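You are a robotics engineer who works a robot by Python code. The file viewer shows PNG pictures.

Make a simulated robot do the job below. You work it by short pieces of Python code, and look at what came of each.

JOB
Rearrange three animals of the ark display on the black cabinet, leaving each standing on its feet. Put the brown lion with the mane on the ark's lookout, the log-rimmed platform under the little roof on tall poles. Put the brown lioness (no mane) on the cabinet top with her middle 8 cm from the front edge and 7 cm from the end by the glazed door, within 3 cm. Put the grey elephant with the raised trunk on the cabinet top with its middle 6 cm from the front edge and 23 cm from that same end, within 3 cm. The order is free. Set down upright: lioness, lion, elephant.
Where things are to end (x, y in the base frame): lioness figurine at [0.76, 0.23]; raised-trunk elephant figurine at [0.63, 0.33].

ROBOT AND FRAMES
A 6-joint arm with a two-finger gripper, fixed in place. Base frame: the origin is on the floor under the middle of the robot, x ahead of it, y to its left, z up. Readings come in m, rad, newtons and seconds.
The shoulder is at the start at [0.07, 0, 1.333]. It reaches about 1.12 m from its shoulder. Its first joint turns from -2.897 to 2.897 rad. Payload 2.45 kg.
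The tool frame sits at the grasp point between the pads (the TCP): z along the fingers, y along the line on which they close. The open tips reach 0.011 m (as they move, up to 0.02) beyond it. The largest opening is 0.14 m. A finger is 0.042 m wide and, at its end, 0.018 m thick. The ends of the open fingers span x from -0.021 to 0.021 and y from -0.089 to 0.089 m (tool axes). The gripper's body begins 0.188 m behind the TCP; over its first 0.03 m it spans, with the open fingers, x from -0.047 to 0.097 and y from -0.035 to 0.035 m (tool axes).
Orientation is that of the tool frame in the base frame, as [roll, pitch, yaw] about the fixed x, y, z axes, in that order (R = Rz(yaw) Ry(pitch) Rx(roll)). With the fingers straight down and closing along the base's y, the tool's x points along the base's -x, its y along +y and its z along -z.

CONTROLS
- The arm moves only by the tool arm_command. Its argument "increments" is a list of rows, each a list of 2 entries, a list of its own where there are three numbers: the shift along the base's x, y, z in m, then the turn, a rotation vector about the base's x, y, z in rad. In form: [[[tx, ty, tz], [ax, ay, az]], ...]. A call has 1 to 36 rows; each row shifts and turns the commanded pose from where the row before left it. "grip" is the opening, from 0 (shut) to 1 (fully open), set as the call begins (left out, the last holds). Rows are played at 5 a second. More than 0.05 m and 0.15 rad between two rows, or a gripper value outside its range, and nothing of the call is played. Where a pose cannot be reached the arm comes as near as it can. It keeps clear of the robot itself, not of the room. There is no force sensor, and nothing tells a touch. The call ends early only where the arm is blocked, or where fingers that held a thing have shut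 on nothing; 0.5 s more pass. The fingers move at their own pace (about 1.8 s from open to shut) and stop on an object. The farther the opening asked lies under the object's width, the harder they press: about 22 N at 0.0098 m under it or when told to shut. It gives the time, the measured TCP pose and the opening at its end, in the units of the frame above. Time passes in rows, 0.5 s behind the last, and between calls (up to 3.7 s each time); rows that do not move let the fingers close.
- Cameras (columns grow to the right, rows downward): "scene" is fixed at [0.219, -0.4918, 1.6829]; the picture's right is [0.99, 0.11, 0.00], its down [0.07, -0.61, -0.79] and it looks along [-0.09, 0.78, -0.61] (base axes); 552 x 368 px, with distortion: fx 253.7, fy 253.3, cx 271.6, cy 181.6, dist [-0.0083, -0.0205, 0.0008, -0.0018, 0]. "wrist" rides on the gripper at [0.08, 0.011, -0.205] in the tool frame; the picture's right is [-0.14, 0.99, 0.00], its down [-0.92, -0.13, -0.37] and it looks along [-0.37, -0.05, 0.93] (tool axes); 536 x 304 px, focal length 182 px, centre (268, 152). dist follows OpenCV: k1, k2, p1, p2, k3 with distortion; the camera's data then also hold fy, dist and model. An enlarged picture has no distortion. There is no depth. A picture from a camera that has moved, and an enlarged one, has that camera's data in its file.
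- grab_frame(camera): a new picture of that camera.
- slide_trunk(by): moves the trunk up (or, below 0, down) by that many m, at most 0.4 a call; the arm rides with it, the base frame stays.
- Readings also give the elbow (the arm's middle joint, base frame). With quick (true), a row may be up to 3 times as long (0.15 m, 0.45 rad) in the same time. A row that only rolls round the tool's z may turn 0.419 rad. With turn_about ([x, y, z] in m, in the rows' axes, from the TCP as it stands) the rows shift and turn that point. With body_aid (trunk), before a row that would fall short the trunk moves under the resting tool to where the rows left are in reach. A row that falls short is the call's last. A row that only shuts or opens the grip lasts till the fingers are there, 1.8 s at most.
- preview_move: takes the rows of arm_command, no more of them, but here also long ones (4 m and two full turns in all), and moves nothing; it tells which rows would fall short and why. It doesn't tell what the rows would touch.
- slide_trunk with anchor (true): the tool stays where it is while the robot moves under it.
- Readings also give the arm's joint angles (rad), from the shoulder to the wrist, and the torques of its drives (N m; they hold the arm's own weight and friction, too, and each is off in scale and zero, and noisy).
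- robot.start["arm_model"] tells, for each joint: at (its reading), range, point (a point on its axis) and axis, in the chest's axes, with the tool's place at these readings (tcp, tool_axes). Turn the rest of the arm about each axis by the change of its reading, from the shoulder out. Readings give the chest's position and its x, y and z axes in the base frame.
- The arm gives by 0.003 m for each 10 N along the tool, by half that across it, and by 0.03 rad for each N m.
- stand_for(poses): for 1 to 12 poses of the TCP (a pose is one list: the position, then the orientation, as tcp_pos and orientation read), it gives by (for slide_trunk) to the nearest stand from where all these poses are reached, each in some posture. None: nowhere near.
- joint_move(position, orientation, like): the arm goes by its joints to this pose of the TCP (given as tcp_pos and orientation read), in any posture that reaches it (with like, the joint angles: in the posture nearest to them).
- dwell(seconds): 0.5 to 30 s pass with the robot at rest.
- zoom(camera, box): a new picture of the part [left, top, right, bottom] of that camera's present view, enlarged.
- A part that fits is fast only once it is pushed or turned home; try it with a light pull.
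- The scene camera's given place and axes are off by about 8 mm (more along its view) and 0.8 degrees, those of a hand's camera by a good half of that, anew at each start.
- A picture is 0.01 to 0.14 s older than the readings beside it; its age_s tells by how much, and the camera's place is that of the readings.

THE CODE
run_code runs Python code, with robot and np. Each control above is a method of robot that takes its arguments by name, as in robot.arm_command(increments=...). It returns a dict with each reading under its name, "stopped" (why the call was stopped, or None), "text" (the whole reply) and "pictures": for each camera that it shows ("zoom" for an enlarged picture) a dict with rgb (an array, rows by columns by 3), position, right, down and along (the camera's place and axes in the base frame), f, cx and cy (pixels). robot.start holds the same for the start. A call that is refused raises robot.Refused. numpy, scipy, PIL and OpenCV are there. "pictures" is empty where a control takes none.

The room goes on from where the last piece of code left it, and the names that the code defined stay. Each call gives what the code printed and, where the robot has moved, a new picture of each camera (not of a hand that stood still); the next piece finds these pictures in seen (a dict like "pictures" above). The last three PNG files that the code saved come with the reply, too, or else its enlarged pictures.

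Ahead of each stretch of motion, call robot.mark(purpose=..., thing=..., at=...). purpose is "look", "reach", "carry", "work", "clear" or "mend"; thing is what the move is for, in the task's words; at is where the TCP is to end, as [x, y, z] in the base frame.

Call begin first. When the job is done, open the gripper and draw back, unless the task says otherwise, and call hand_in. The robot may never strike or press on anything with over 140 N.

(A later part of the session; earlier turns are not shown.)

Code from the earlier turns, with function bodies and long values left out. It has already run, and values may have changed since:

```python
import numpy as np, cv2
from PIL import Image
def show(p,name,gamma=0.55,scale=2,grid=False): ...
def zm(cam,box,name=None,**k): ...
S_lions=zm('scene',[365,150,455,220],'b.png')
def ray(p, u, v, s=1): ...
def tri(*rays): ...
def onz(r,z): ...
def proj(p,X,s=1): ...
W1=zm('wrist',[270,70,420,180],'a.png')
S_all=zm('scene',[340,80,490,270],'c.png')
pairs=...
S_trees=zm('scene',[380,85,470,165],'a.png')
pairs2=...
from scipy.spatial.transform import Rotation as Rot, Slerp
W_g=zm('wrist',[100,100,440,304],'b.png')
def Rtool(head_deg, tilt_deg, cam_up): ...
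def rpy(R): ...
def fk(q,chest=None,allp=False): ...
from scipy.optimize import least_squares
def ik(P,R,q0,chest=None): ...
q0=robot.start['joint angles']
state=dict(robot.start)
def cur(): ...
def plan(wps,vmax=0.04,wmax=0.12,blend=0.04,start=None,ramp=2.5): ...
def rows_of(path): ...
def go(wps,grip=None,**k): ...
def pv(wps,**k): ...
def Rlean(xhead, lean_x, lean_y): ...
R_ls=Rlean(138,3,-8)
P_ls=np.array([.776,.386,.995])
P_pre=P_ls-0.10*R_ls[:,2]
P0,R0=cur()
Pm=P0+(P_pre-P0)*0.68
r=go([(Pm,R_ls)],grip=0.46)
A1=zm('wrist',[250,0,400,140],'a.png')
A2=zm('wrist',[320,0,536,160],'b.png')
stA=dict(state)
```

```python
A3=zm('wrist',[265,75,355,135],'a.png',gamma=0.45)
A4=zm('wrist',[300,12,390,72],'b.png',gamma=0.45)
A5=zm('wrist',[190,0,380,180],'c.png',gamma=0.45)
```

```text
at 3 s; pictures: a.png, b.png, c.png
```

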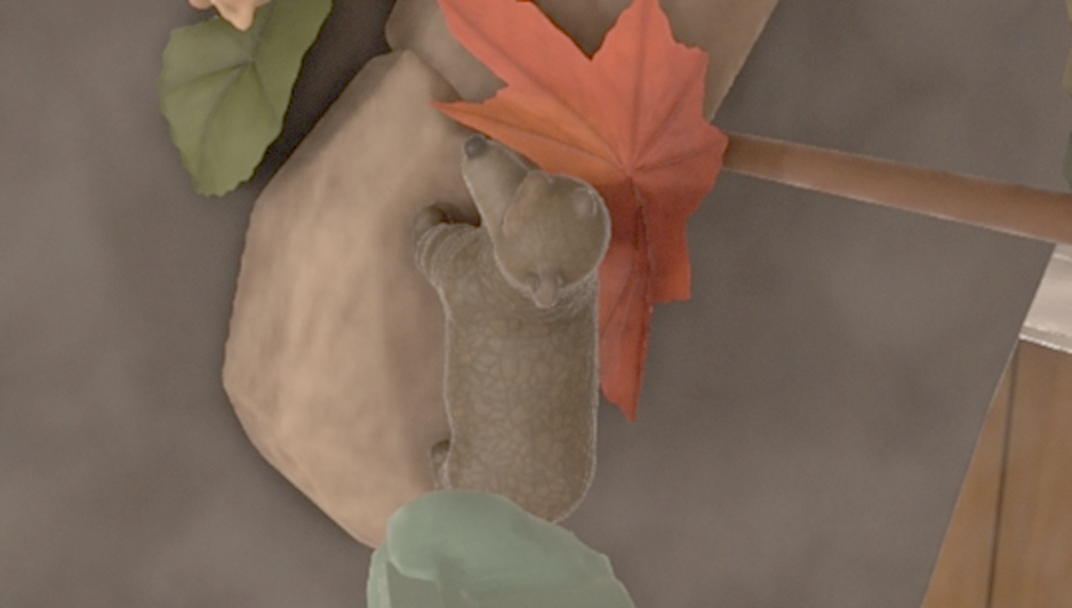

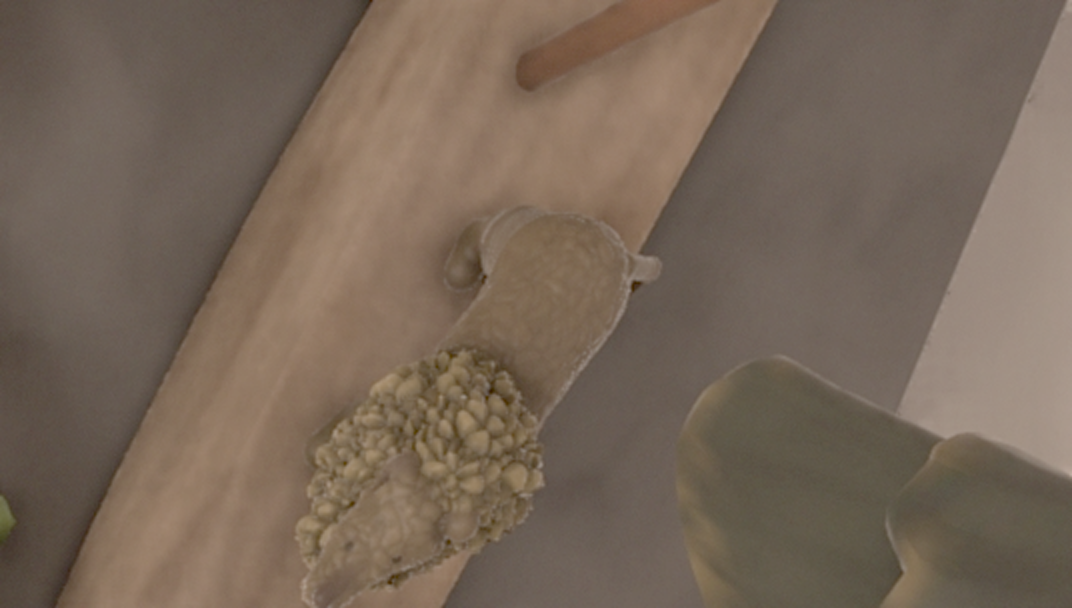

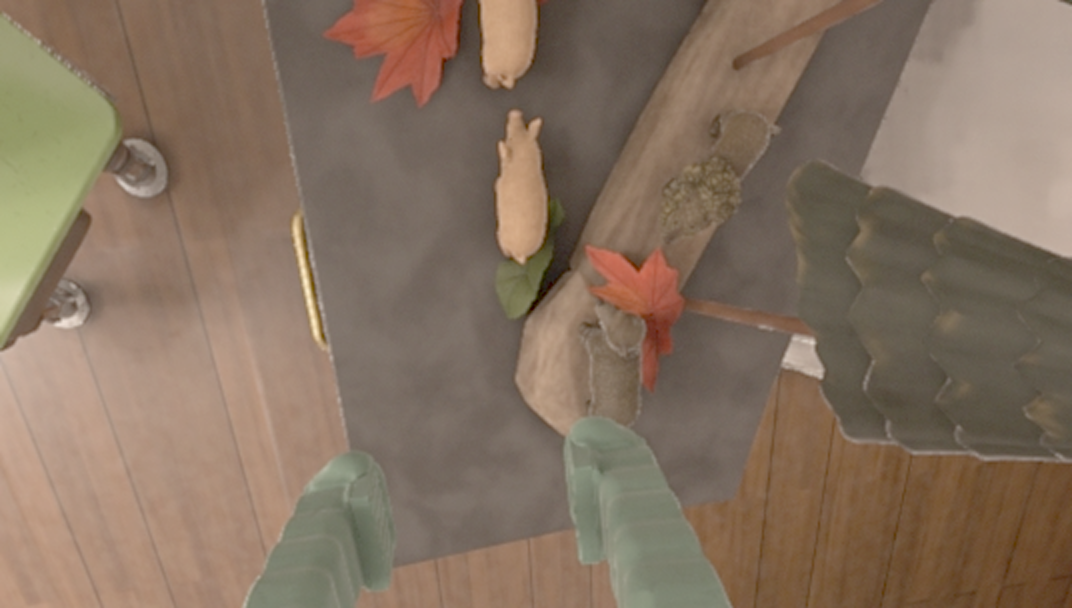

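```python
OBS={}
def add(k,*o): OBS.setdefault(k,[]).extend(o)
for k,v in {**pairs,**pairs2}.items():
    if k not in('mane','turtle','scroll','logend','tree3top','t3left','t2left','t2right'): add(k,*v)
add('pig2nose',(A1,335,146));add('pig2ear',(A1,366,155));add('tree2base',(A4,526,76))
add('ls_nose',(S_lions,592,371),(A3,474,146))
add('leaf_a',(S_lions,485,446),(A1,425,317))
add('leaf_b',(S_lions,546,479),(A3,431,103))
add('pig2tail',(S_lions,443,484),(A1,343,335))
add('pig1tail',(S_lions,226,368),(A1,327,110),(W1,627,255))
add('rleaf_a',(S_lions,86,504),(A1,149,131),(W1,553,206))
add('rleaf_b',(S_lions,139,479),(A1,214,138),(W1,606,199))
add('rleaf_c',(A1,88,46),(W1,531,173))
add('backcorner',(S_all,745,508),(A5,733,497))
add('ls_fl',(S_lions,607,512),(A3,432,220))
add('lion_rr',(S_lions,455,298),(A4,460,270))
add('lion_nose',(S_lions,575,285),(A4,316,592))
add('ls_earL',(S_lions,684,368),(A3,545,293))
def camkey(p): return tuple(np.round(p['position'],3))
SK=camkey(S_all)
CAL=dict(s=np.zeros(6),w=np.zeros(6),v={})
def corr(p,cal=None):
    cal=cal or CAL
    k=camkey(p)
    c=cal['s'] if k==SK else cal['w']+cal['v'].get(k,0)
    B=np.column_stack([p['right'],p['down'],p['along']])
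    B2=B@Rot.from_rotvec(c[3:]).as_matrix()
    q=dict(p);q['position']=p['position']+B@c[:3];q['right'],q['down'],q['along']=B2.T
    return q
def R_(p,u,v,s=2): return ray(corr(p),u,v,s)
EXTRA=[]
def bundle(verbose=True):
    global CAL,PT
    names=list(OBS);vk=sorted({camkey(o[0]) for v in OBS.values() for o in v}-{SK})
    X0=np.array([tri(*[R_(*o) for o in OBS[k]])[0] for k in names])
    def unpack(x):
        cal=dict(s=x[:6],w=x[6:12],v={k:x[12+6*i:18+6*i] for i,k in enumerate(vk)})
        return cal,x[12+6*len(vk):].reshape(-1,3)
    def f(x):
        cal,X=unpack(x)
        r=[cal['s']/np.array([.005,.005,.009,.009,.009,.009]),cal['w']/np.array([.003,.003,.005,.005,.005,.005])]
        r+=[c/np.array([.0007]*3+[.0015]*3) for c in cal['v'].values()]
        cache={}
        for k,Xi in zip(names,X):
            for p,u,v in OBS[k]:
                if id(p) not in cache: cache[id(p)]=corr(p,cal)
                q=cache[id(p)]
                sig=np.hypot(1.5,0.0008*2*p['f']/np.linalg.norm(Xi-p['position']))
                r.append((proj(q,Xi,2)-[u,v])/sig)
        for e in EXTRA: r.append(np.atleast_1d(e(cal,dict(zip(names,X)))))
        return np.concatenate(r)
    s=least_squares(f,np.r_[np.zeros(12+6*len(vk)),X0.ravel()],loss='soft_l1',x_scale=0.01)
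    CAL,X=unpack(s.x);PT=dict(zip(names,X))
    print('scene',CAL['s'],'wrist',CAL['w'],'cost',s.cost)
    if verbose:
        for k in names: print(k,PT[k],np.round(np.array(tri(*[R_(*o) for o in OBS[k]])[1])*1000,1))
EXTRA.append(lambda cal,X:(X['corner'][2]-X['backcorner'][2])/0.001)
bundle()
Wf=zm('wrist',[200,110,340,190],'a.png')
```

```text
scene [ 0.0002 -0.002  -0.0058  0.0132  0.0032 -0.0034] wrist [-0.0015  0.0026  0.0021 -0.0029 -0.002   0.0004] cost 98.52190180715405
corner [0.7418 0.123  0.9571] [0.9 0.9]
pig1nose [0.5449 0.5123 0.9873] [0.3 0.3]
pig2nose [0.617  0.4468 0.9834] [0.5 1.2 0.8]
pig2ear [0.6302 0.4495 1.0013] [0.1 0.3 0.2]
tree2base [0.7059 0.5577 0.9876] [0.2 0.1 0.2]
tree2top [0.7099 0.5642 1.3803] [0.2 0.2]
tree1top [0.696  0.7114 1.2772] [0.1 0.1]
bead1 [0.624  0.5539 1.0471] [0.2 0.2]
bead2 [0.5139 0.5789 1.0286] [0.5 0.5]
bead3 [0.4471 0.6066 1.0485] [0.3 0.3]
beak [0.4543 0.6489 1.2423] [0.1 0.1]
pole_r [0.5742 0.7085 1.2583] [0.4 0.4]
platcorner [0.5939 0.7018 1.2574] [0.1 0.1]
post [0.6296 0.7109 1.2506] [0.4 0.4]
post_f [0.525  0.5715 1.251 ] [0.7 0.7]
deckcorner [0.5335 0.5536 1.1974] [1.2 1.2]
t3top [0.7694 0.4312 1.3494] [0.3 0.3]
ls_nose [0.7169 0.3926 1.0501] [0.2 0.2]
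leaf_a [0.7037 0.4207 0.9877] [0.2 0.2]
leaf_b [0.7226 0.4024 0.987 ] [0.2 0.2]
pig2tail [0.675  0.3854 0.9939] [0.4 0.4]
pig1tail [0.6045 0.4521 0.995 ] [0.3 0.5 0.7]
rleaf_a [0.545  0.3972 0.96  ] [10.2  9.2 18. ]
rleaf_b [0.5696 0.4165 0.9599] [ 8.3 13.4 20.4]
rleaf_c [0.5284 0.3866 1.0772] [13.6 13.6]
backcorner [0.9563 0.3678 0.9572] [0.1 0.1]
ls_fl [0.7408 0.3839 0.9869] [0. 0.]
lion_rr [0.7207 0.5242 0.9901] [0.2 0.2]
lion_nose [0.721  0.4406 1.0578] [1.3 1.3]
ls_earL [0.7431 0.3801 1.0636] [0.8 0.8]
at 3 s; pictures: a.png
```

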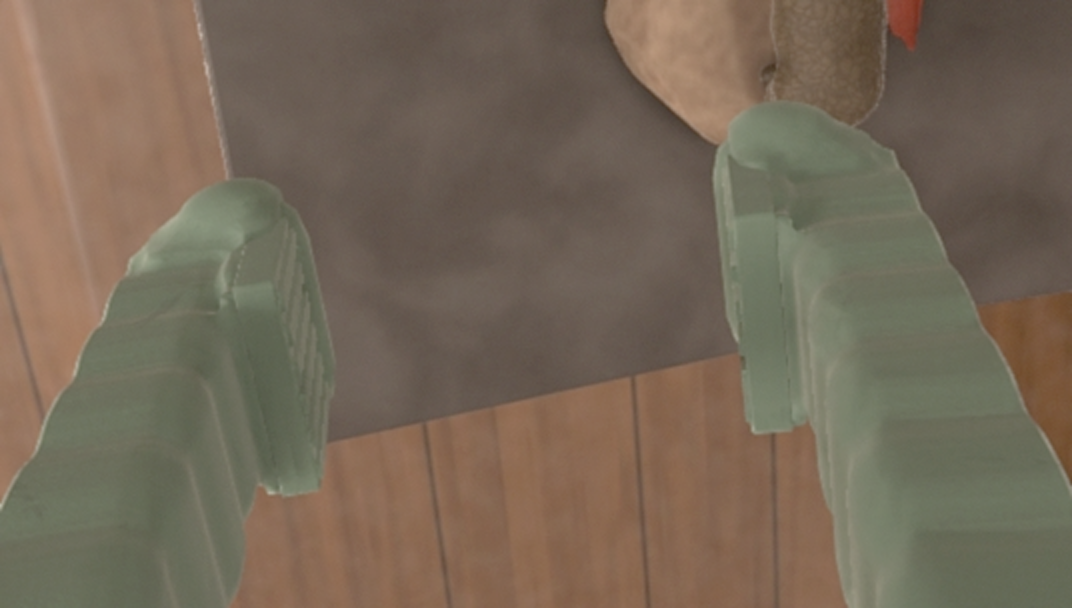

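```python
OBS['rleaf_a'][2]=(W1,531,173);OBS['rleaf_b'][2]=(W1,553,206);OBS['rleaf_c'][1]=(W1,541,110)
bundle()
def tool_of(st): return np.array(st['tcp_pos']),Rot.from_euler('xyz',st['orientation']).as_matrix()
P,R=tool_of(stA)
for uv in [(320,490),(752,432)]:
    for rr in (ray(Wf,*uv,2),R_(Wf,*uv)):
        o,d=rr;o=R.T@(o-P);d=R.T@d
        print(uv,o,o+d*(-0.019-o[0])/d[0])
```

```text
scene [-0.001  -0.0017 -0.0086  0.0103  0.0025 -0.0032] wrist [-0.0012  0.0016  0.0034 -0.0037 -0.0023 -0.    ] cost 9.9298361097757
corner [0.7438 0.1229 0.9516] [1. 1.]
pig1nose [0.5456 0.5149 0.9808] [0.3 0.3]
pig2nose [0.6177 0.4481 0.9779] [0.3 0.8 0.5]
pig2ear [0.631  0.4509 0.9958] [0.1 0.2 0.2]
tree2base [0.7074 0.5603 0.9812] [0.1 0.2 0.2]
tree2top [0.7113 0.567  1.3767] [0.3 0.3]
tree1top [0.6977 0.7162 1.2721] [0.2 0.2]
bead1 [0.6251 0.5569 1.0409] [0.2 0.2]
bead2 [0.5143 0.582  1.0222] [0.5 0.5]
bead3 [0.4471 0.6098 1.0422] [0.4 0.4]
beak [0.4543 0.6523 1.2375] [0.1 0.1]
pole_r [0.575  0.7129 1.2533] [0.4 0.4]
platcorner [0.5949 0.7061 1.2523] [0.1 0.1]
post [0.6308 0.7154 1.2453] [0.4 0.4]
post_f [0.5253 0.5742 1.2466] [0.6 0.6]
deckcorner [0.5339 0.5562 1.1927] [1.3 1.3]
t3top [0.7709 0.4329 1.3461] [0.2 0.2]
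ls_nose [0.7183 0.3933 1.0452] [0.2 0.2]
leaf_a [0.705  0.4217 0.9822] [0.2 0.2]
leaf_b [0.7239 0.4031 0.9817] [0.1 0.1]
pig2tail [0.676  0.386  0.9887] [0.4 0.4]
pig1tail [0.6051 0.4535 0.9895] [0.1 0.2 0.3]
rleaf_a [0.5446 0.3977 0.9545] [0.3 0.7 1. ]
rleaf_b [0.5702 0.4158 0.9549] [0.6 0.5 0.8]
rleaf_c [0.5027 0.4063 0.9519] [0. 0.]
backcorner [0.9593 0.3683 0.9518] [0.3 0.3]
ls_fl [0.7422 0.3845 0.9817] [0.1 0.1]
lion_rr [0.7223 0.5263 0.9839] [0.2 0.2]
lion_nose [0.7225 0.4418 1.0526] [1.3 1.3]
ls_earL [0.7447 0.3808 1.0589] [0.9 0.9]
(320, 490) [ 0.0816  0.0112 -0.2039] [-0.019  -0.0354 -0.011 ]
(320, 490) [ 0.0791  0.0095 -0.2013] [-0.019  -0.0363 -0.0147]
(752, 432) [ 0.0816  0.0112 -0.2039] [-0.019   0.0333 -0.0094]
(752, 432) [ 0.0791  0.0095 -0.2013] [-0.019   0.0303 -0.0131]
at 3 s; pictures: none, as the robot has not moved
```

```python
Bn=np.column_stack([[-.1375,.9905,0],[-.9208,-.1278,-.3687],[-.3651,-.0507,.9296]]);cn=np.array([.0805,.0112,-.2045])
def toolray(p,u,v,cal=None,s=2):
    cal=cal or CAL
    q=dict(p);c=cal['w'];B2=Bn@Rot.from_rotvec(c[3:]).as_matrix()
    q['position']=cn+Bn@c[:3];q['right'],q['down'],q['along']=B2.T
    return ray(q,u,v,s)
def fsym(cal,X):
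    out=[]
    for p,a,b in [(Wf,(320,490),(752,432)),(W_g,(361,239),(714,194))]:
        pts=[]
        for uv in (a,b):
            o,d=toolray(p,*uv,cal);pts.append(o+d*(-0.019-o[0])/d[0])
        out+=[(pts[0][1]+pts[1][1])/0.001,(pts[0][2]-pts[1][2])/0.0015]
    return np.array(out)
EXTRA.append(fsym);bundle();print(fsym(CAL,None))
def rect(p,O,ex,ey,w,h,res=0.00025,gamma=0.5,step=0.01):
    q=corr(p);xs=np.arange(-w,w,res);ys=np.arange(h,-h,-res)
    G=np.array(O)+xs[None,:,None]*np.array(ex)+ys[:,None,None]*np.array(ey)-q['position']
    a=G@q['along'];U=G@q['right']/a*q['f']+q['cx'];V=G@q['down']/a*q['f']+q['cy']
    im=cv2.remap(p['rgb'],U.astype(np.float32),V.astype(np.float32),cv2.INTER_CUBIC)
    im=((im/255.)**gamma*255).astype(np.uint8).copy();ov=im.copy()
    for k in range(-int(w/step),int(w/step)+1):
        c=int(round((k*step+w)/res));cv2.line(ov,(c,0),(c,len(ys)),(0,255,255) if k==0 else (255,255,255),1);cv2.putText(ov,str(round(k*step*100)),(c+2,12),0,.4,(255,255,0))
    for k in range(-int(h/step),int(h/step)+1):
        c=int(round((h-k*step)/res));cv2.line(ov,(0,c),(len(xs),c),(0,255,255) if k==0 else (255,255,255),1);cv2.putText(ov,str(round(k*step*100)),(2,c-2),0,.4,(255,255,0))
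    return cv2.addWeighted(im,.55,ov,.45,0)
a=onz(R_(A3,522,320),1.018);b=onz(R_(A3,522,490),1.018);print(a,b,np.degrees(np.arctan2(*(a-b)[[1,0]])))
c=(a+b)/2;ex=(b-a)/np.linalg.norm(b-a)
Image.fromarray(np.hstack([rect(S_lions,[c[0],c[1],1.0],ex,[0,0,1],.07,.07),rect(A1,c,[1,0,0],[0,1,0],.07,.07)])).save('a.png')
print(c)
for k in ('t3left','t2left','t2right','scroll'): print(k,tri(*[R_(*o) for o in pairs2[k]]))
print('t3left',tri(R_(S_trees,456,660),R_(A1,705,215)),'t3right',tri(R_(S_trees,760,650),R_(A1,757,562)))
```

```text
scene [-0.0012 -0.0023 -0.0065  0.0113  0.0047 -0.0031] wrist [ 0.0014  0.0014  0.0028 -0.0047 -0.0028  0.0026] cost 11.1982373868377
corner [0.745  0.1245 0.9526] [1.1 1.1]
pig1nose [0.5479 0.5172 0.9813] [0.3 0.3]
pig2nose [0.6198 0.4501 0.9785] [0.3 0.8 0.5]
pig2ear [0.633  0.4529 0.9965] [0.1 0.1 0.2]
tree2base [0.7097 0.5621 0.9821] [0.2 0.2 0.3]
tree2top [0.7133 0.5691 1.3775] [0.2 0.2]
tree1top [0.7    0.7178 1.2731] [0.2 0.2]
bead1 [0.6274 0.5589 1.0417] [0.3 0.3]
bead2 [0.5167 0.5844 1.0227] [0.5 0.5]
bead3 [0.4495 0.6124 1.0426] [0.4 0.4]
beak [0.4565 0.6548 1.238 ] [0.1 0.1]
pole_r [0.5774 0.715  1.2541] [0.3 0.3]
platcorner [0.5972 0.7081 1.2531] [0.2 0.2]
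post [0.6332 0.7173 1.2462] [0.4 0.4]
post_f [0.5274 0.5767 1.2471] [0.7 0.7]
deckcorner [0.536  0.5587 1.1931] [1.2 1.2]
t3top [0.7729 0.4348 1.3467] [0.2 0.2]
ls_nose [0.7202 0.3951 1.0459] [0.3 0.3]
leaf_a [0.707  0.4235 0.983 ] [0.2 0.2]
leaf_b [0.7259 0.4049 0.9825] [0.1 0.1]
pig2tail [0.6779 0.3879 0.9894] [0.4 0.4]
pig1tail [0.6072 0.4556 0.9902] [0.1 0.2 0.3]
rleaf_a [0.5466 0.3999 0.955 ] [0.4 0.7 1. ]
rleaf_b [0.5722 0.418  0.9555] [0.6 0.4 0.7]
rleaf_c [0.5047 0.4086 0.9525] [0. 0.]
backcorner [0.9612 0.3696 0.9528] [0.3 0.3]
ls_fl [0.7442 0.3862 0.9825] [0.1 0.1]
lion_rr [0.7245 0.5281 0.9849] [0.2 0.2]
lion_nose [0.7245 0.4436 1.0534] [1.2 1.2]
ls_earL [0.7466 0.3825 1.0597] [0.9 0.9]
[ 0.3175 -0.7885 -0.6278 -0.4244]
[0.7642 0.3797 1.018 ] [0.7923 0.3519 1.018 ] 135.21507706826685
[0.7783 0.3658 1.018 ]
t3left (array([0.7223, 0.4761, 1.1385]), [0.00035327827303266885, 0.0003532782730326891])
t2left (array([0.6643, 0.6154, 1.1991]), [4.429179444555097e-05, 4.4291794445736606e-05])
t2right (array([0.7434, 0.5284, 1.2177]), [0.00127451854869894, 0.0012745185486990798])
scroll (array([0.6841, 0.5609, 1.1461]), [5.605127840526804e-05, 5.605127840537535e-05])
t3left (array([0.7242, 0.4807, 1.1358]), [0.00010504035050132467, 0.00010504035050148408]) t3right (array([0.7992, 0.4018, 1.193 ]), [0.0020433251153987282, 0.002043325115398629])
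at 3 s; pictures: a.png
```

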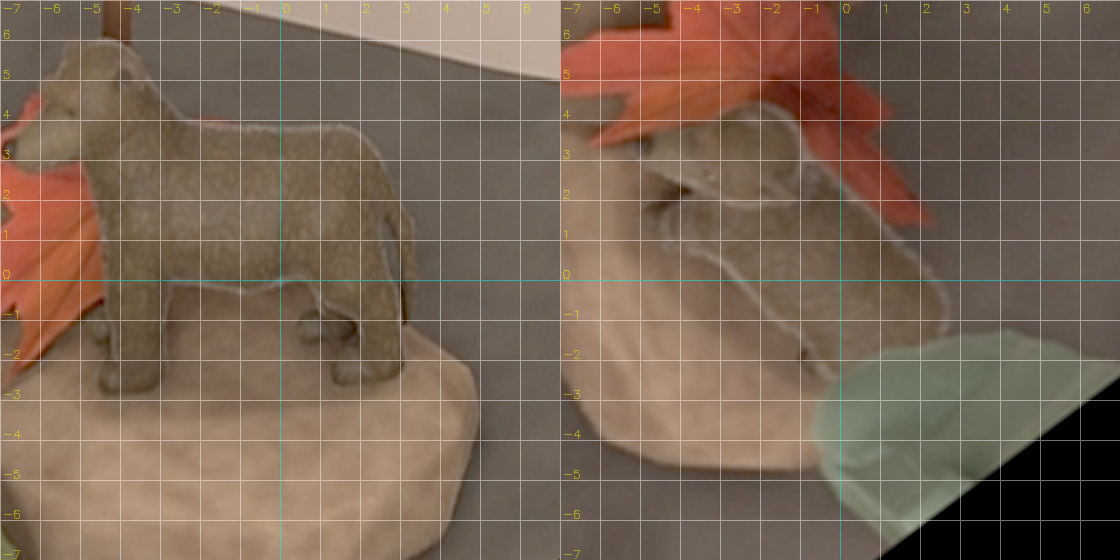

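```python
R_ls=Rlean(135.2,0,-10)
P_ls=np.array([.770,.374,1.019])
robot.mark(purpose='reach',thing='brown lioness',at=P_ls.tolist())
r=go([(P_ls-0.075*R_ls[:,2],R_ls)],grip=0.41,vmax=0.035)
stB=dict(state)
B1=zm('wrist',[215,80,335,180],'a.png',gamma=0.45)
B2=zm('wrist',[240,0,400,110],'b.png',gamma=0.45)
S_B=zm('scene',[380,90,500,220],'c.png')
```

```text
8 rows clock: 4.9
tcp_pos: [0.762, 0.3642, 1.0895]
orientation: [2.975, 0.003, 2.364]
grip_width: 0.0565
joint angles: [-0.464, 0.977, 0.0, 1.031, 0.061, 0.976, 1.213]
joint torques: [1.39, -34.17, -0.27, -10.42, 0.24, -0.34, 0.21]
elbow: [0.3978, 0.1624, 1.5313]
joints allow a turn about the tool's z of: [1.745, -4.189]
trunk travel left (down, up): [-0.143, 0.087]
chest position: [0.0404, -0.0006, 1.3321]
chest axes: [[1.0, 0.0, 0.0001], [0.0, 1.0, 0.0], [-0.0001, 0.0, 1.0]]
at 5 s; pictures: scene, wrist, a.png, b.png, c.png
```

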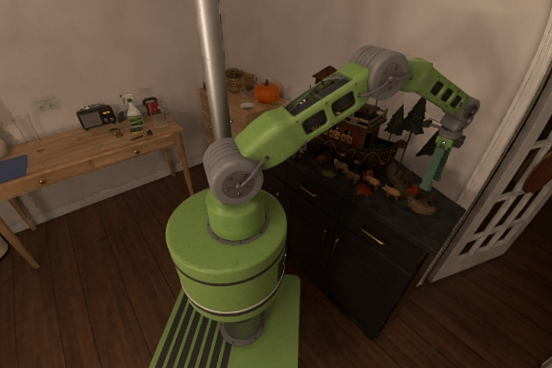

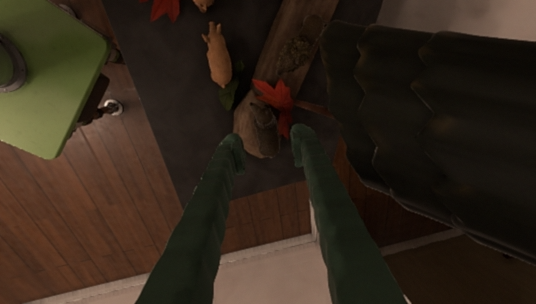

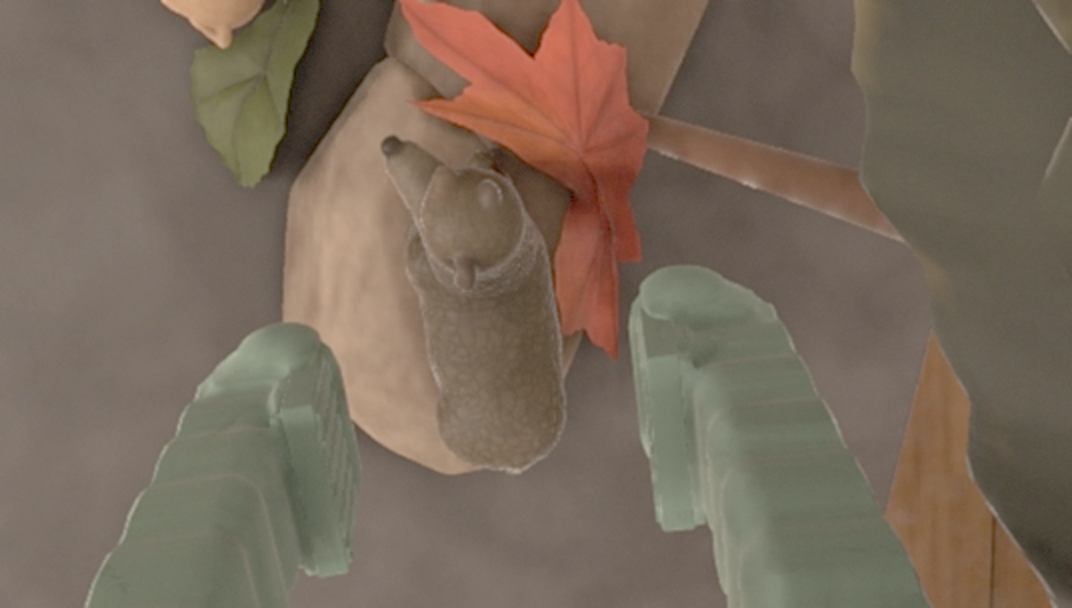

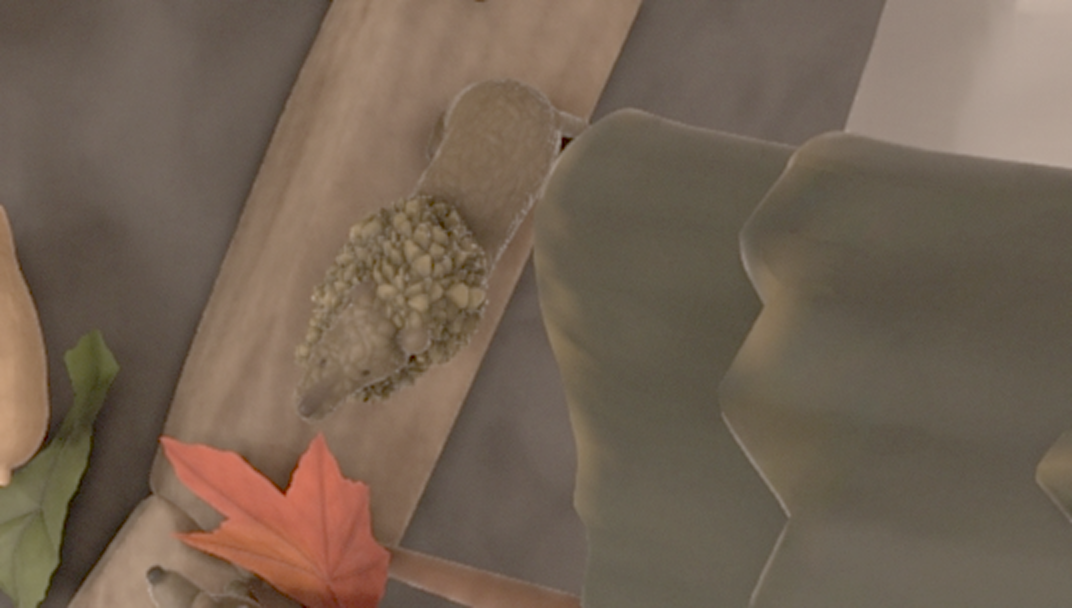

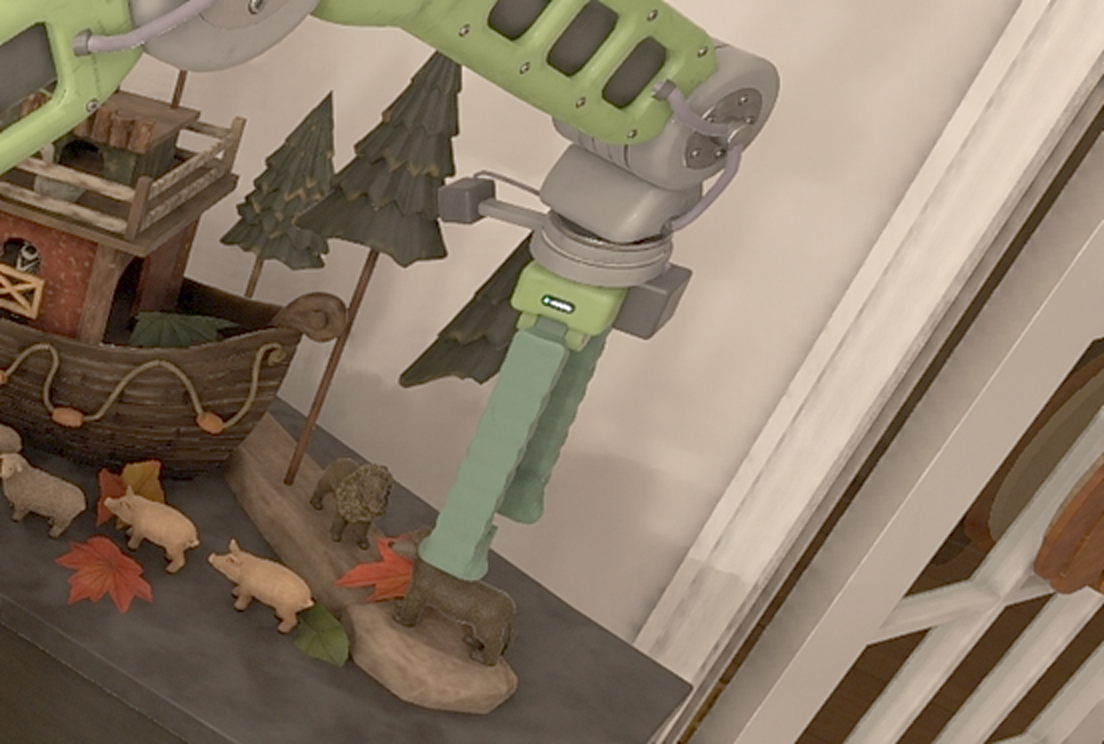

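```python
add('ls_nose',(B1,390,147));add('leaf_b',(B1,411,103));add('leaf_a',(B2,158,438));add('pig2tail',(B1,223,45));add('ls_earL',(B1,464,275))
add('lion_nose',(B2,310,407))
add('t3left',(S_trees,456,660),(A1,705,215),(B2,590,125))
add('leaf_c',(A3,634,421),(B1,616,358))
add('t3base',(A3,730,153),(B1,652,131))
bundle()
ims=[rect(B1,P_ls,[.707,.707,0],[-.707,.707,0],.07,.07),rect(B2,[.73,.49,1.02],[1,0,0],[0,1,0],.07,.07)]
Image.fromarray(np.hstack(ims)).save('a.png')
B3=zm('wrist',[300,0,536,270],'b.png',gamma=0.45)
```

```text
scene [ 0.0001 -0.0027 -0.0052  0.0129  0.0048 -0.0041] wrist [ 0.0012  0.0026  0.0019 -0.0037 -0.0021  0.0023] cost 15.667183518403768
corner [0.7442 0.125  0.9564] [1.1 1.1]
pig1nose [0.5476 0.5161 0.9855] [0.3 0.3]
pig2nose [0.6194 0.4494 0.9825] [0.3 0.8 0.6]
pig2ear [0.6326 0.4522 1.0004] [0.1 0.1 0.2]
tree2base [0.7087 0.5606 0.9867] [0.2 0.2 0.3]
tree2top [0.7124 0.5675 1.3802] [0.3 0.3]
tree1top [0.6989 0.7154 1.2766] [0.2 0.2]
bead1 [0.6268 0.5576 1.0457] [0.2 0.2]
bead2 [0.5165 0.583  1.0268] [0.5 0.5]
bead3 [0.4495 0.6109 1.0466] [0.4 0.4]
beak [0.4565 0.6533 1.2412] [0.1 0.1]
pole_r [0.5768 0.7128 1.2575] [0.3 0.3]
platcorner [0.5966 0.706  1.2566] [0.2 0.2]
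post [0.6324 0.715  1.2498] [0.3 0.3]
post_f [0.5273 0.5754 1.2501] [0.6 0.6]
deckcorner [0.5358 0.5574 1.1964] [1.3 1.3]
t3top [0.7718 0.4339 1.3494] [0.2 0.2]
ls_nose [0.7192 0.3942 1.0501] [0.4 0.4 0.5]
leaf_a [0.706  0.4227 0.9873] [0.3 0.3 0.2]
leaf_b [0.7249 0.4041 0.9869] [0.2 0.4 0.3]
pig2tail [0.6779 0.3875 0.993 ] [0.1 0.8 0.8]
pig1tail [0.6069 0.4548 0.9941] [0.2 0.3 0.4]
rleaf_a [0.5465 0.3995 0.9589] [0.3 0.7 0.9]
rleaf_b [0.572  0.4175 0.9595] [0.6 0.5 0.8]
rleaf_c [0.5048 0.4083 0.9557] [0. 0.]
backcorner [0.9595 0.3696 0.9566] [0.1 0.1]
ls_fl [0.7433 0.3859 0.9864] [0. 0.]
lion_rr [0.7235 0.5269 0.9893] [0.2 0.2]
lion_nose [0.7248 0.4435 1.0566] [1.1 1.6 0.6]
ls_earL [0.7456 0.3821 1.0633] [0.9 0.8 0.1]
t3left [0.7226 0.4797 1.1399] [0.7 0.5 1.1]
leaf_c [0.8098 0.3822 1.003 ] [0.3 0.3]
t3base [0.7687 0.4319 1.0349] [0.4 0.4]
at 5 s; pictures: a.png, b.png
```

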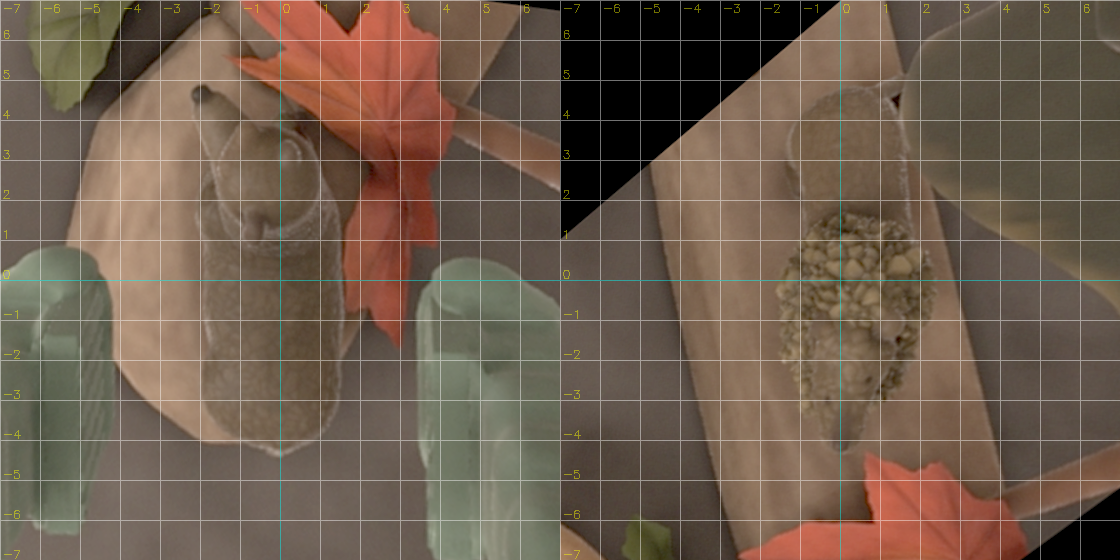

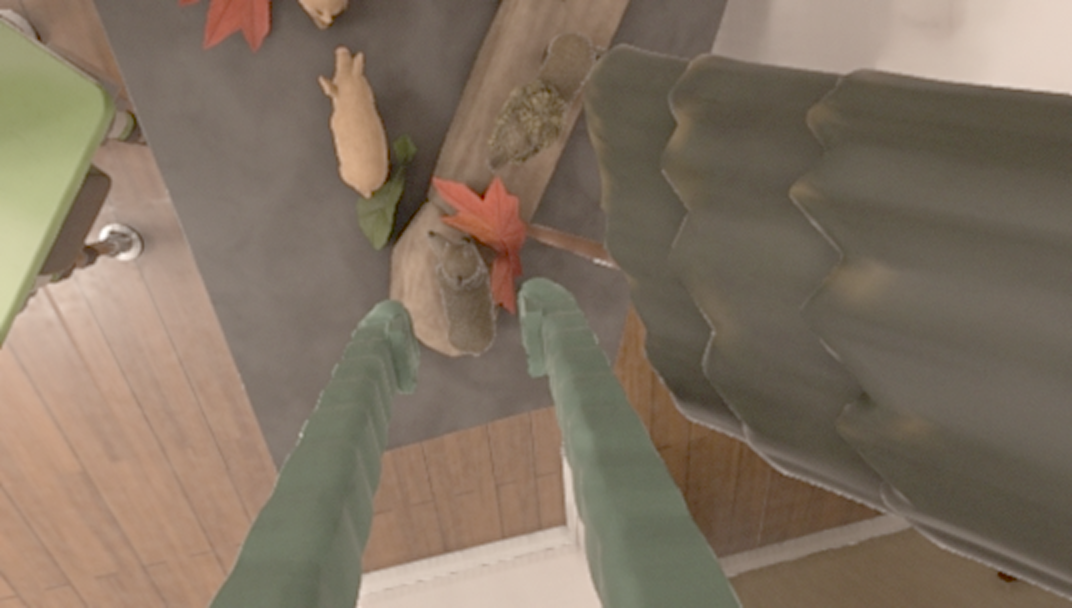

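```python
U=np.array([-.7071,.7071,0]);V=np.array([.7071,.7071,0])
for k,o in dict(c1=[(A3,690,298),(B1,640,260)],cen=[(A3,630,172),(B1,582,160)],t=[(A3,707,52),(B1,625,45)],t2=[(B2,321,432),(A1,521,318),(S_lions,566,361)],c2=[(A3,728,135),(B1,648,120)],tip=[(A3,634,421),(B1,616,358)],n=[(A3,653,303),(B1,619,262)],
   tf1=[(A1,762,325),(B3,660,158)],tf2=[(A1,857,352),(B3,789,195)],tf3=[(A1,873,312),(B3,806,118)],tf4=[(A1,765,405),(B3,672,247)],tf5=[(A1,870,412),(B3,803,309)],tf6=[(A1,870,412),(B3,803,309)],tf7=[(A1,757,562),(B3,680,408)],
   tf8=[(A2,488,437),(B3,704,367)],tf9=[(A2,566,450),(B3,837,425)],tf10=[(A2,555,385),(B3,803,309)]).items():
    X,e=tri(*[R_(*a) for a in o]);print(k,X,'du,dv',round((X-P_ls)@U,4),round((X-P_ls)@V,4),'tool',R_ls.T@(X-P_ls),np.round(e,4))
```

```text
c1 [0.7896 0.4073 1.0239] du,dv 0.0097 0.0374 tool [0.0096 0.0378 0.0017] [0.0001 0.0001]
cen [0.7645 0.419  1.0113] du,dv 0.0357 0.028 tool [0.0356 0.0263 0.0125] [0.0009 0.0009]
t [0.7528 0.4439 1.0277] du,dv 0.0616 0.0373 tool [ 0.0615  0.0384 -0.0021] [0.0001 0.0001]
t2 [0.7375 0.4484 1.0152] du,dv 0.0756 0.0296 tool [0.0755 0.0288 0.0089] [0.0005 0.0005 0.0001]
c2 [0.7656 0.4335 1.0359] du,dv 0.0452 0.0389 tool [ 0.0451  0.0414 -0.0099] [0.0001 0.0001]
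tip [0.8098 0.3822 1.0029] du,dv -0.0224 0.0339 tool [-0.0225  0.0305  0.0218] [0.0003 0.0003]
n [0.7915 0.4039 1.0065] du,dv 0.0059 0.0363 tool [0.0058 0.0336 0.0186] [0. 0.]
tf1 [0.7335 0.444  1.1991] du,dv 0.0752 0.0237 tool [ 0.0752  0.0549 -0.1732] [0.0002 0.0002]
tf2 [0.7456 0.4447 1.2246] du,dv 0.0673 0.0327 tool [ 0.0672  0.0682 -0.1968] [0.001 0.001]
tf3 [0.7411 0.4554 1.2219] du,dv 0.078 0.0371 tool [ 0.0779  0.0721 -0.1933] [0.0008 0.0008]
tf4 [0.7552 0.4336 1.1942] du,dv 0.0526 0.0317 tool [ 0.0525  0.0618 -0.167 ] [0.0009 0.0009]
tf5 [0.7395 0.4238 1.2505] du,dv 0.0568 0.0136 tool [ 0.0567  0.0538 -0.2256] [0.0023 0.0023]
tf6 [0.7395 0.4238 1.2505] du,dv 0.0568 0.0136 tool [ 0.0567  0.0538 -0.2256] [0.0023 0.0023]
tf7 [0.8002 0.4027 1.1885] du,dv -0.0011 0.0416 tool [-0.0012  0.0704 -0.1597] [0.001 0.001]
tf8 [0.7724 0.414  1.2112] du,dv 0.0266 0.03 tool [ 0.0265  0.063  -0.1841] [0.0005 0.0005]
tf9 [0.7722 0.4169 1.2416] du,dv 0.0288 0.0319 tool [ 0.0287  0.0701 -0.2136] [0.0003 0.0003]
tf10 [0.7631 0.4316 1.2283] du,dv 0.0456 0.0358 tool [ 0.0454  0.0718 -0.1999] [0.0004 0.0004]
at 5 s; pictures: none, as the robot has not moved
```

```python
G_ls=P_ls-0.010*U-0.0042*V;G_ls[2]=1.026
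robot.mark(purpose='reach',thing='brown lioness',at=G_ls.tolist())
r=go([(G_ls,R_ls)],grip=0.335,vmax=0.018)
stC=dict(state)
C1=zm('wrist',[215,80,335,180],'a.png',gamma=0.45)
C2=zm('wrist',[240,0,400,110])
P,R=cur()
Image.fromarray(rect(C1,P,R[:,1],R[:,0],.06,.06)).save('b.png')
S_C=zm('scene',[365,150,455,220],'c.png')
```

```text
7 rows clock: 6.8
tcp_pos: [0.7738, 0.3664, 1.0266]
orientation: [2.963, 0.002, 2.357]
grip_width: 0.0469
joint angles: [-0.457, 1.075, 0.0, 1.009, 0.072, 0.888, 1.201]
joint torques: [0.52, -35.11, 0.3, -9.95, 0.05, -0.46, 0.35]
elbow: [0.4157, 0.1689, 1.4957]
joints allow a turn about the tool's z of: [1.745, -4.189]
trunk travel left (down, up): [-0.143, 0.087]
chest position: [0.0405, -0.0005, 1.3321]
chest axes: [[1.0, 0.0, 0.0], [0.0, 1.0, -0.0001], [0.0, 0.0001, 1.0]]
at 7 s; pictures: scene, wrist, a.png, b.png, c.png
```

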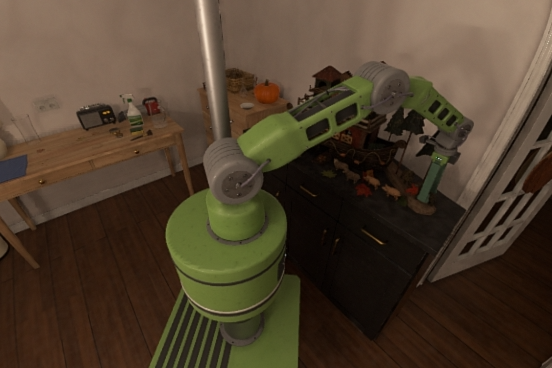

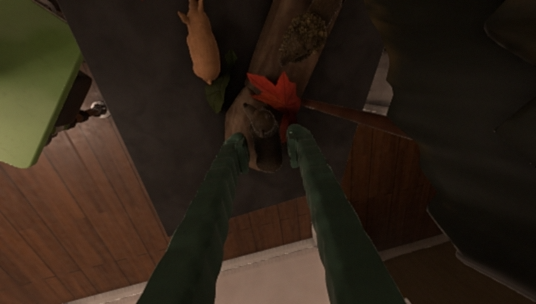

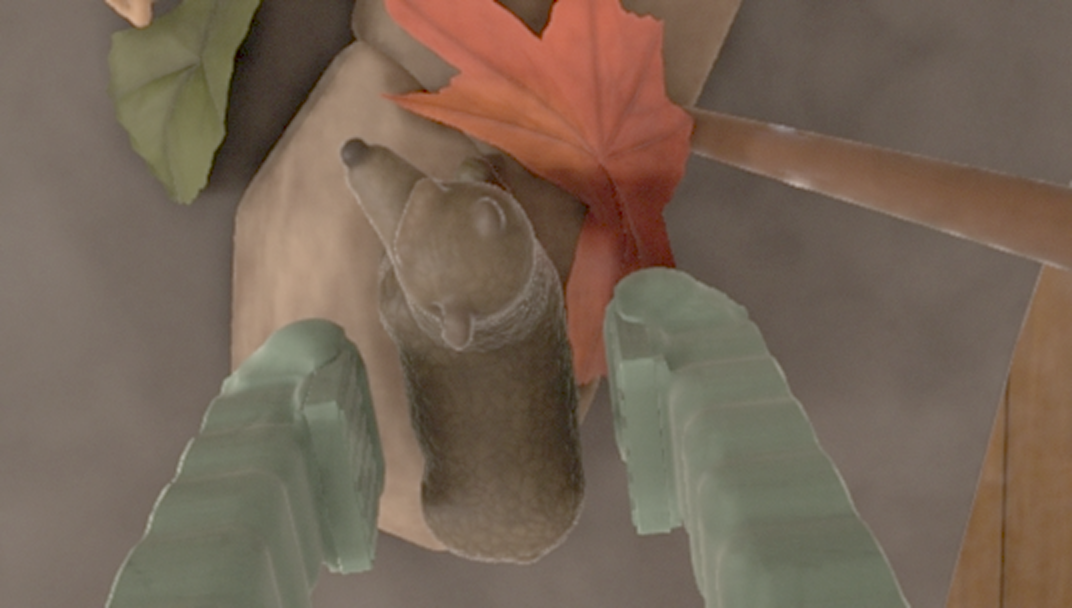

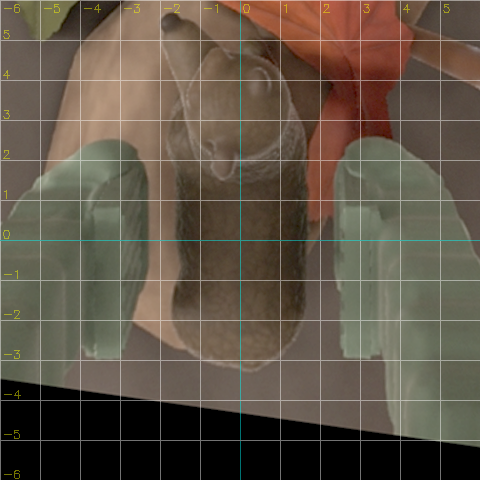

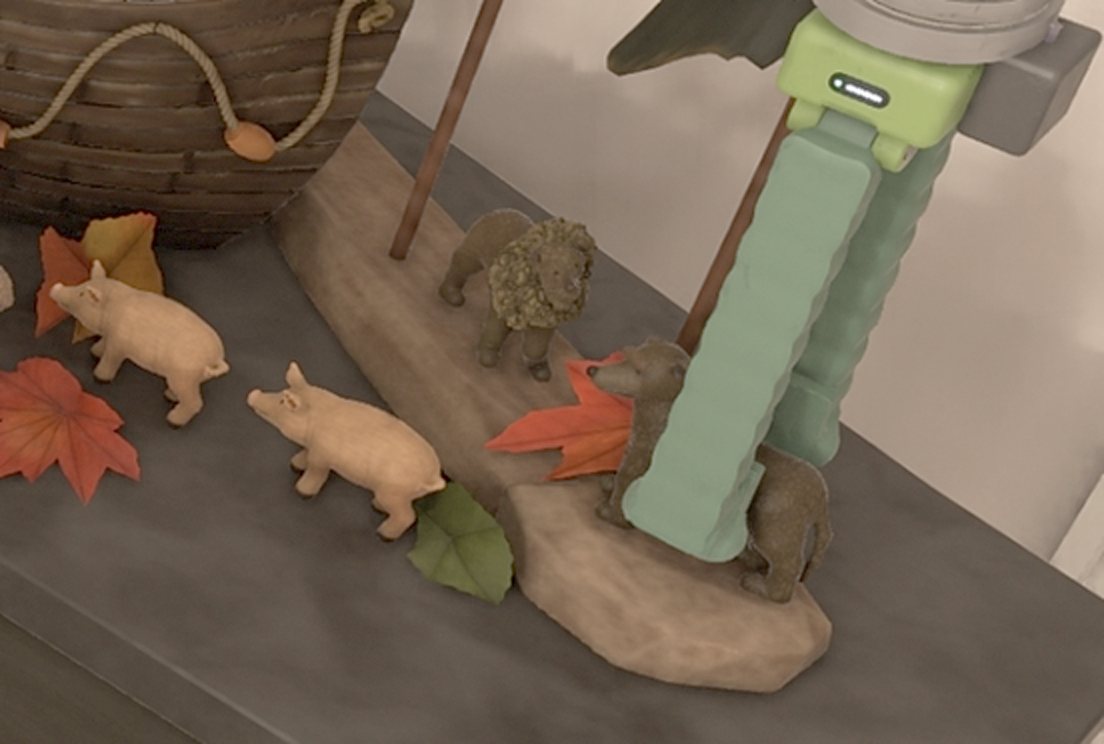

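```python
def grip(g):
    r=robot.arm_command(increments=[[[0,0,0],[0,0,0]]],grip=g);state.update(r);print(r['text']);return r
r=grip(0.14)
stD=dict(state)
D1=zm('wrist',[215,80,335,180],'a.png',gamma=0.45)
show(C2,'b.png',gamma=0.45)
S_D=zm('scene',[365,150,455,220],'c.png')
```

```text
clock: 7.7
tcp_pos: [0.7737, 0.3662, 1.0267]
orientation: [2.963, 0.002, 2.357]
grip_width: 0.033
joint angles: [-0.457, 1.075, 0.0, 1.009, 0.072, 0.89, 1.201]
joint torques: [0.83, -34.19, -0.34, -10.55, 0.17, -0.41, 0.25]
elbow: [0.4157, 0.1689, 1.4957]
joints allow a turn about the tool's z of: [1.745, -4.189]
trunk travel left (down, up): [-0.143, 0.087]
chest position: [0.0405, -0.0006, 1.3321]
chest axes: [[1.0, 0.0, 0.0], [0.0, 1.0, 0.0], [0.0, 0.0, 1.0]]
at 8 s; pictures: scene, wrist, a.png, b.png, c.png
```

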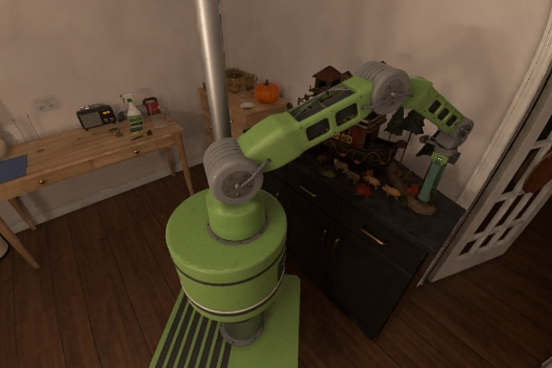

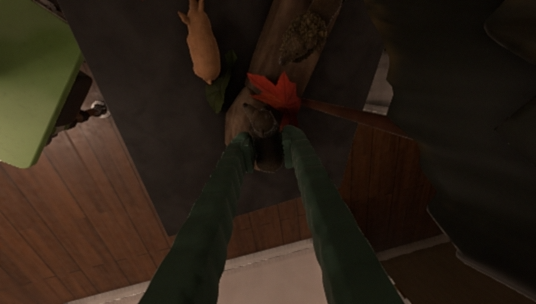

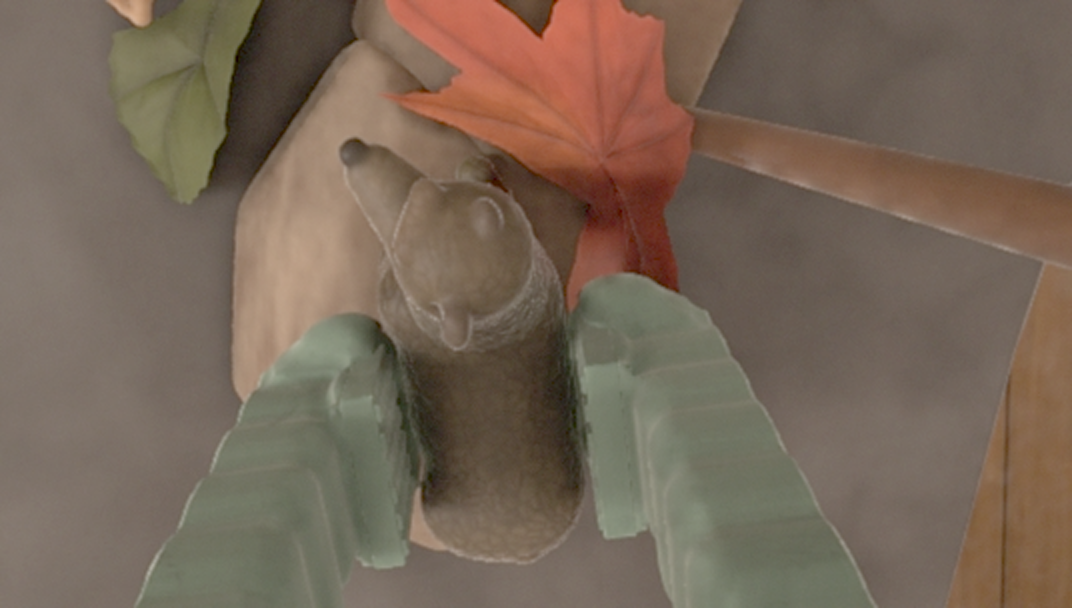

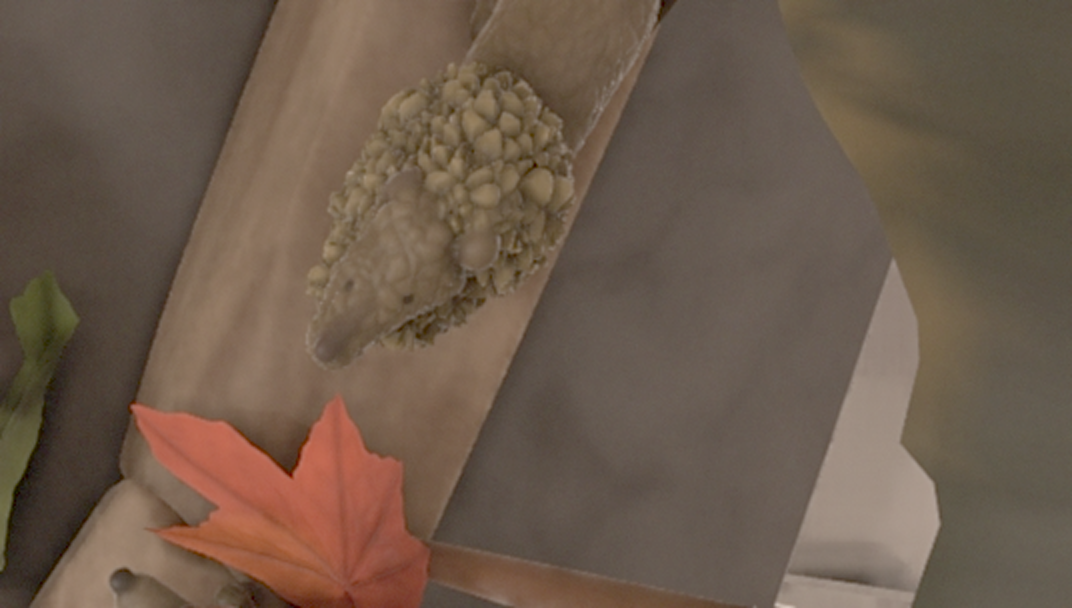

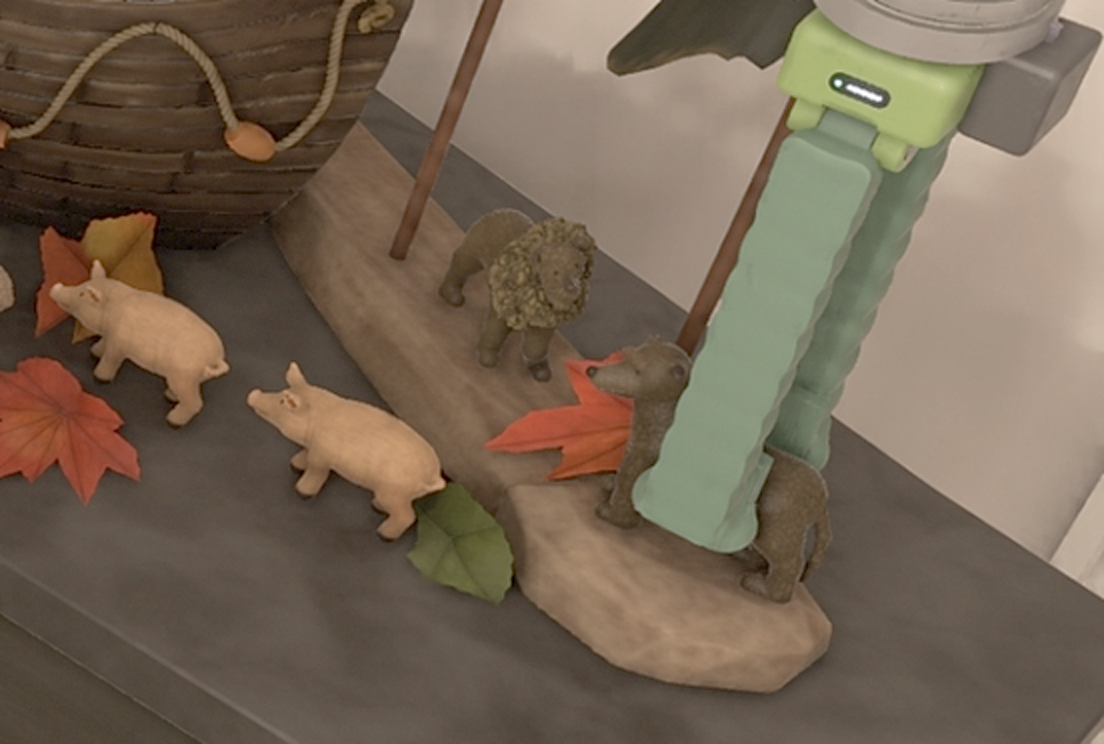

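```python
fe=[onz(R_(*o),0.955) for o in [(A5,265,2),(A5,347,445),(B3,98,2),(B3,276,470),(A1,14,2),(A1,121,575)]]
ee=[onz(R_(*o),0.955) for o in [(A5,397,567),(A5,570,531),(A5,733,497),(B3,385,451),(B3,552,406)]]
print(np.array(fe),np.array(ee))
def fitline(p):
    p=np.array(p)[:,:2];c=p.mean(0);d=np.linalg.svd(p-c)[2][0];return c,d*np.sign(d[1])
cf,uC=fitline(fe);ce,vC=fitline(ee)
t=np.linalg.solve(np.column_stack([uC,-vC]),ce-cf);CORN=cf+t[0]*uC
print(CORN,np.degrees(np.arctan2(uC[1],uC[0])),np.degrees(np.arctan2(vC[1],vC[0])))
print('lioness',CORN+.07*uC+.08*vC,'elephant',CORN+.23*uC+.06*vC)
```

```text
[[0.4703 0.3994 0.955 ]
 [0.6652 0.2044 0.955 ]
 [0.4894 0.3831 0.955 ]
 [0.7376 0.1333 0.955 ]
 [0.4704 0.3997 0.955 ]
 [0.6672 0.2036 0.955 ]] [[0.7611 0.1407 0.955 ]
 [0.862  0.2562 0.955 ]
 [0.9607 0.3693 0.955 ]
 [0.8113 0.201  0.955 ]
 [0.9215 0.3268 0.955 ]]
[0.7461 0.1245] 134.99260490243935 48.875028298073985
lioness [0.7492 0.2343] elephant [0.6229 0.3323]
at 8 s; pictures: none, as the robot has not moved
```

```python
P,R=cur()
T_ls=np.array([.7645,.2225,P[2]-0.029])
robot.mark(purpose='carry',thing='brown lioness',at=T_ls.tolist())
r=go([(P+[0,0,.03]-0.006*V,R,0.015),([T_ls[0],T_ls[1]+0.012,P[2]+0.025],R,0.03),(T_ls+[0,0,.011],R,0.015)])
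stE=dict(state)
E1=zm('wrist',[215,80,335,180],'a.png',gamma=0.45)
S_E=zm('scene',[390,185,480,255],'c.png')
```

```text
12 rows clock: 9.9
tcp_pos: [0.7658, 0.2287, 1.03]
orientation: [2.962, 0.0, 2.357]
grip_width: 0.02
joint angles: [-0.279, 0.922, 0.0, 1.319, 0.127, 0.749, 0.977]
joint torques: [0.6, -32.61, 0.38, -9.75, 0.12, -0.43, 0.27]
elbow: [0.4124, 0.0991, 1.5521]
joints allow a turn about the tool's z of: [1.92, -3.84]
trunk travel left (down, up): [-0.143, 0.087]
chest position: [0.0409, -0.0007, 1.332]
chest axes: [[1.0, 0.0, -0.0004], [0.0, 1.0, 0.0001], [0.0004, -0.0001, 1.0]]
stopped in row 10: the held thing left the tool; the commanded pose is now the measured one
at 10 s; pictures: scene, wrist, a.png, c.png
```

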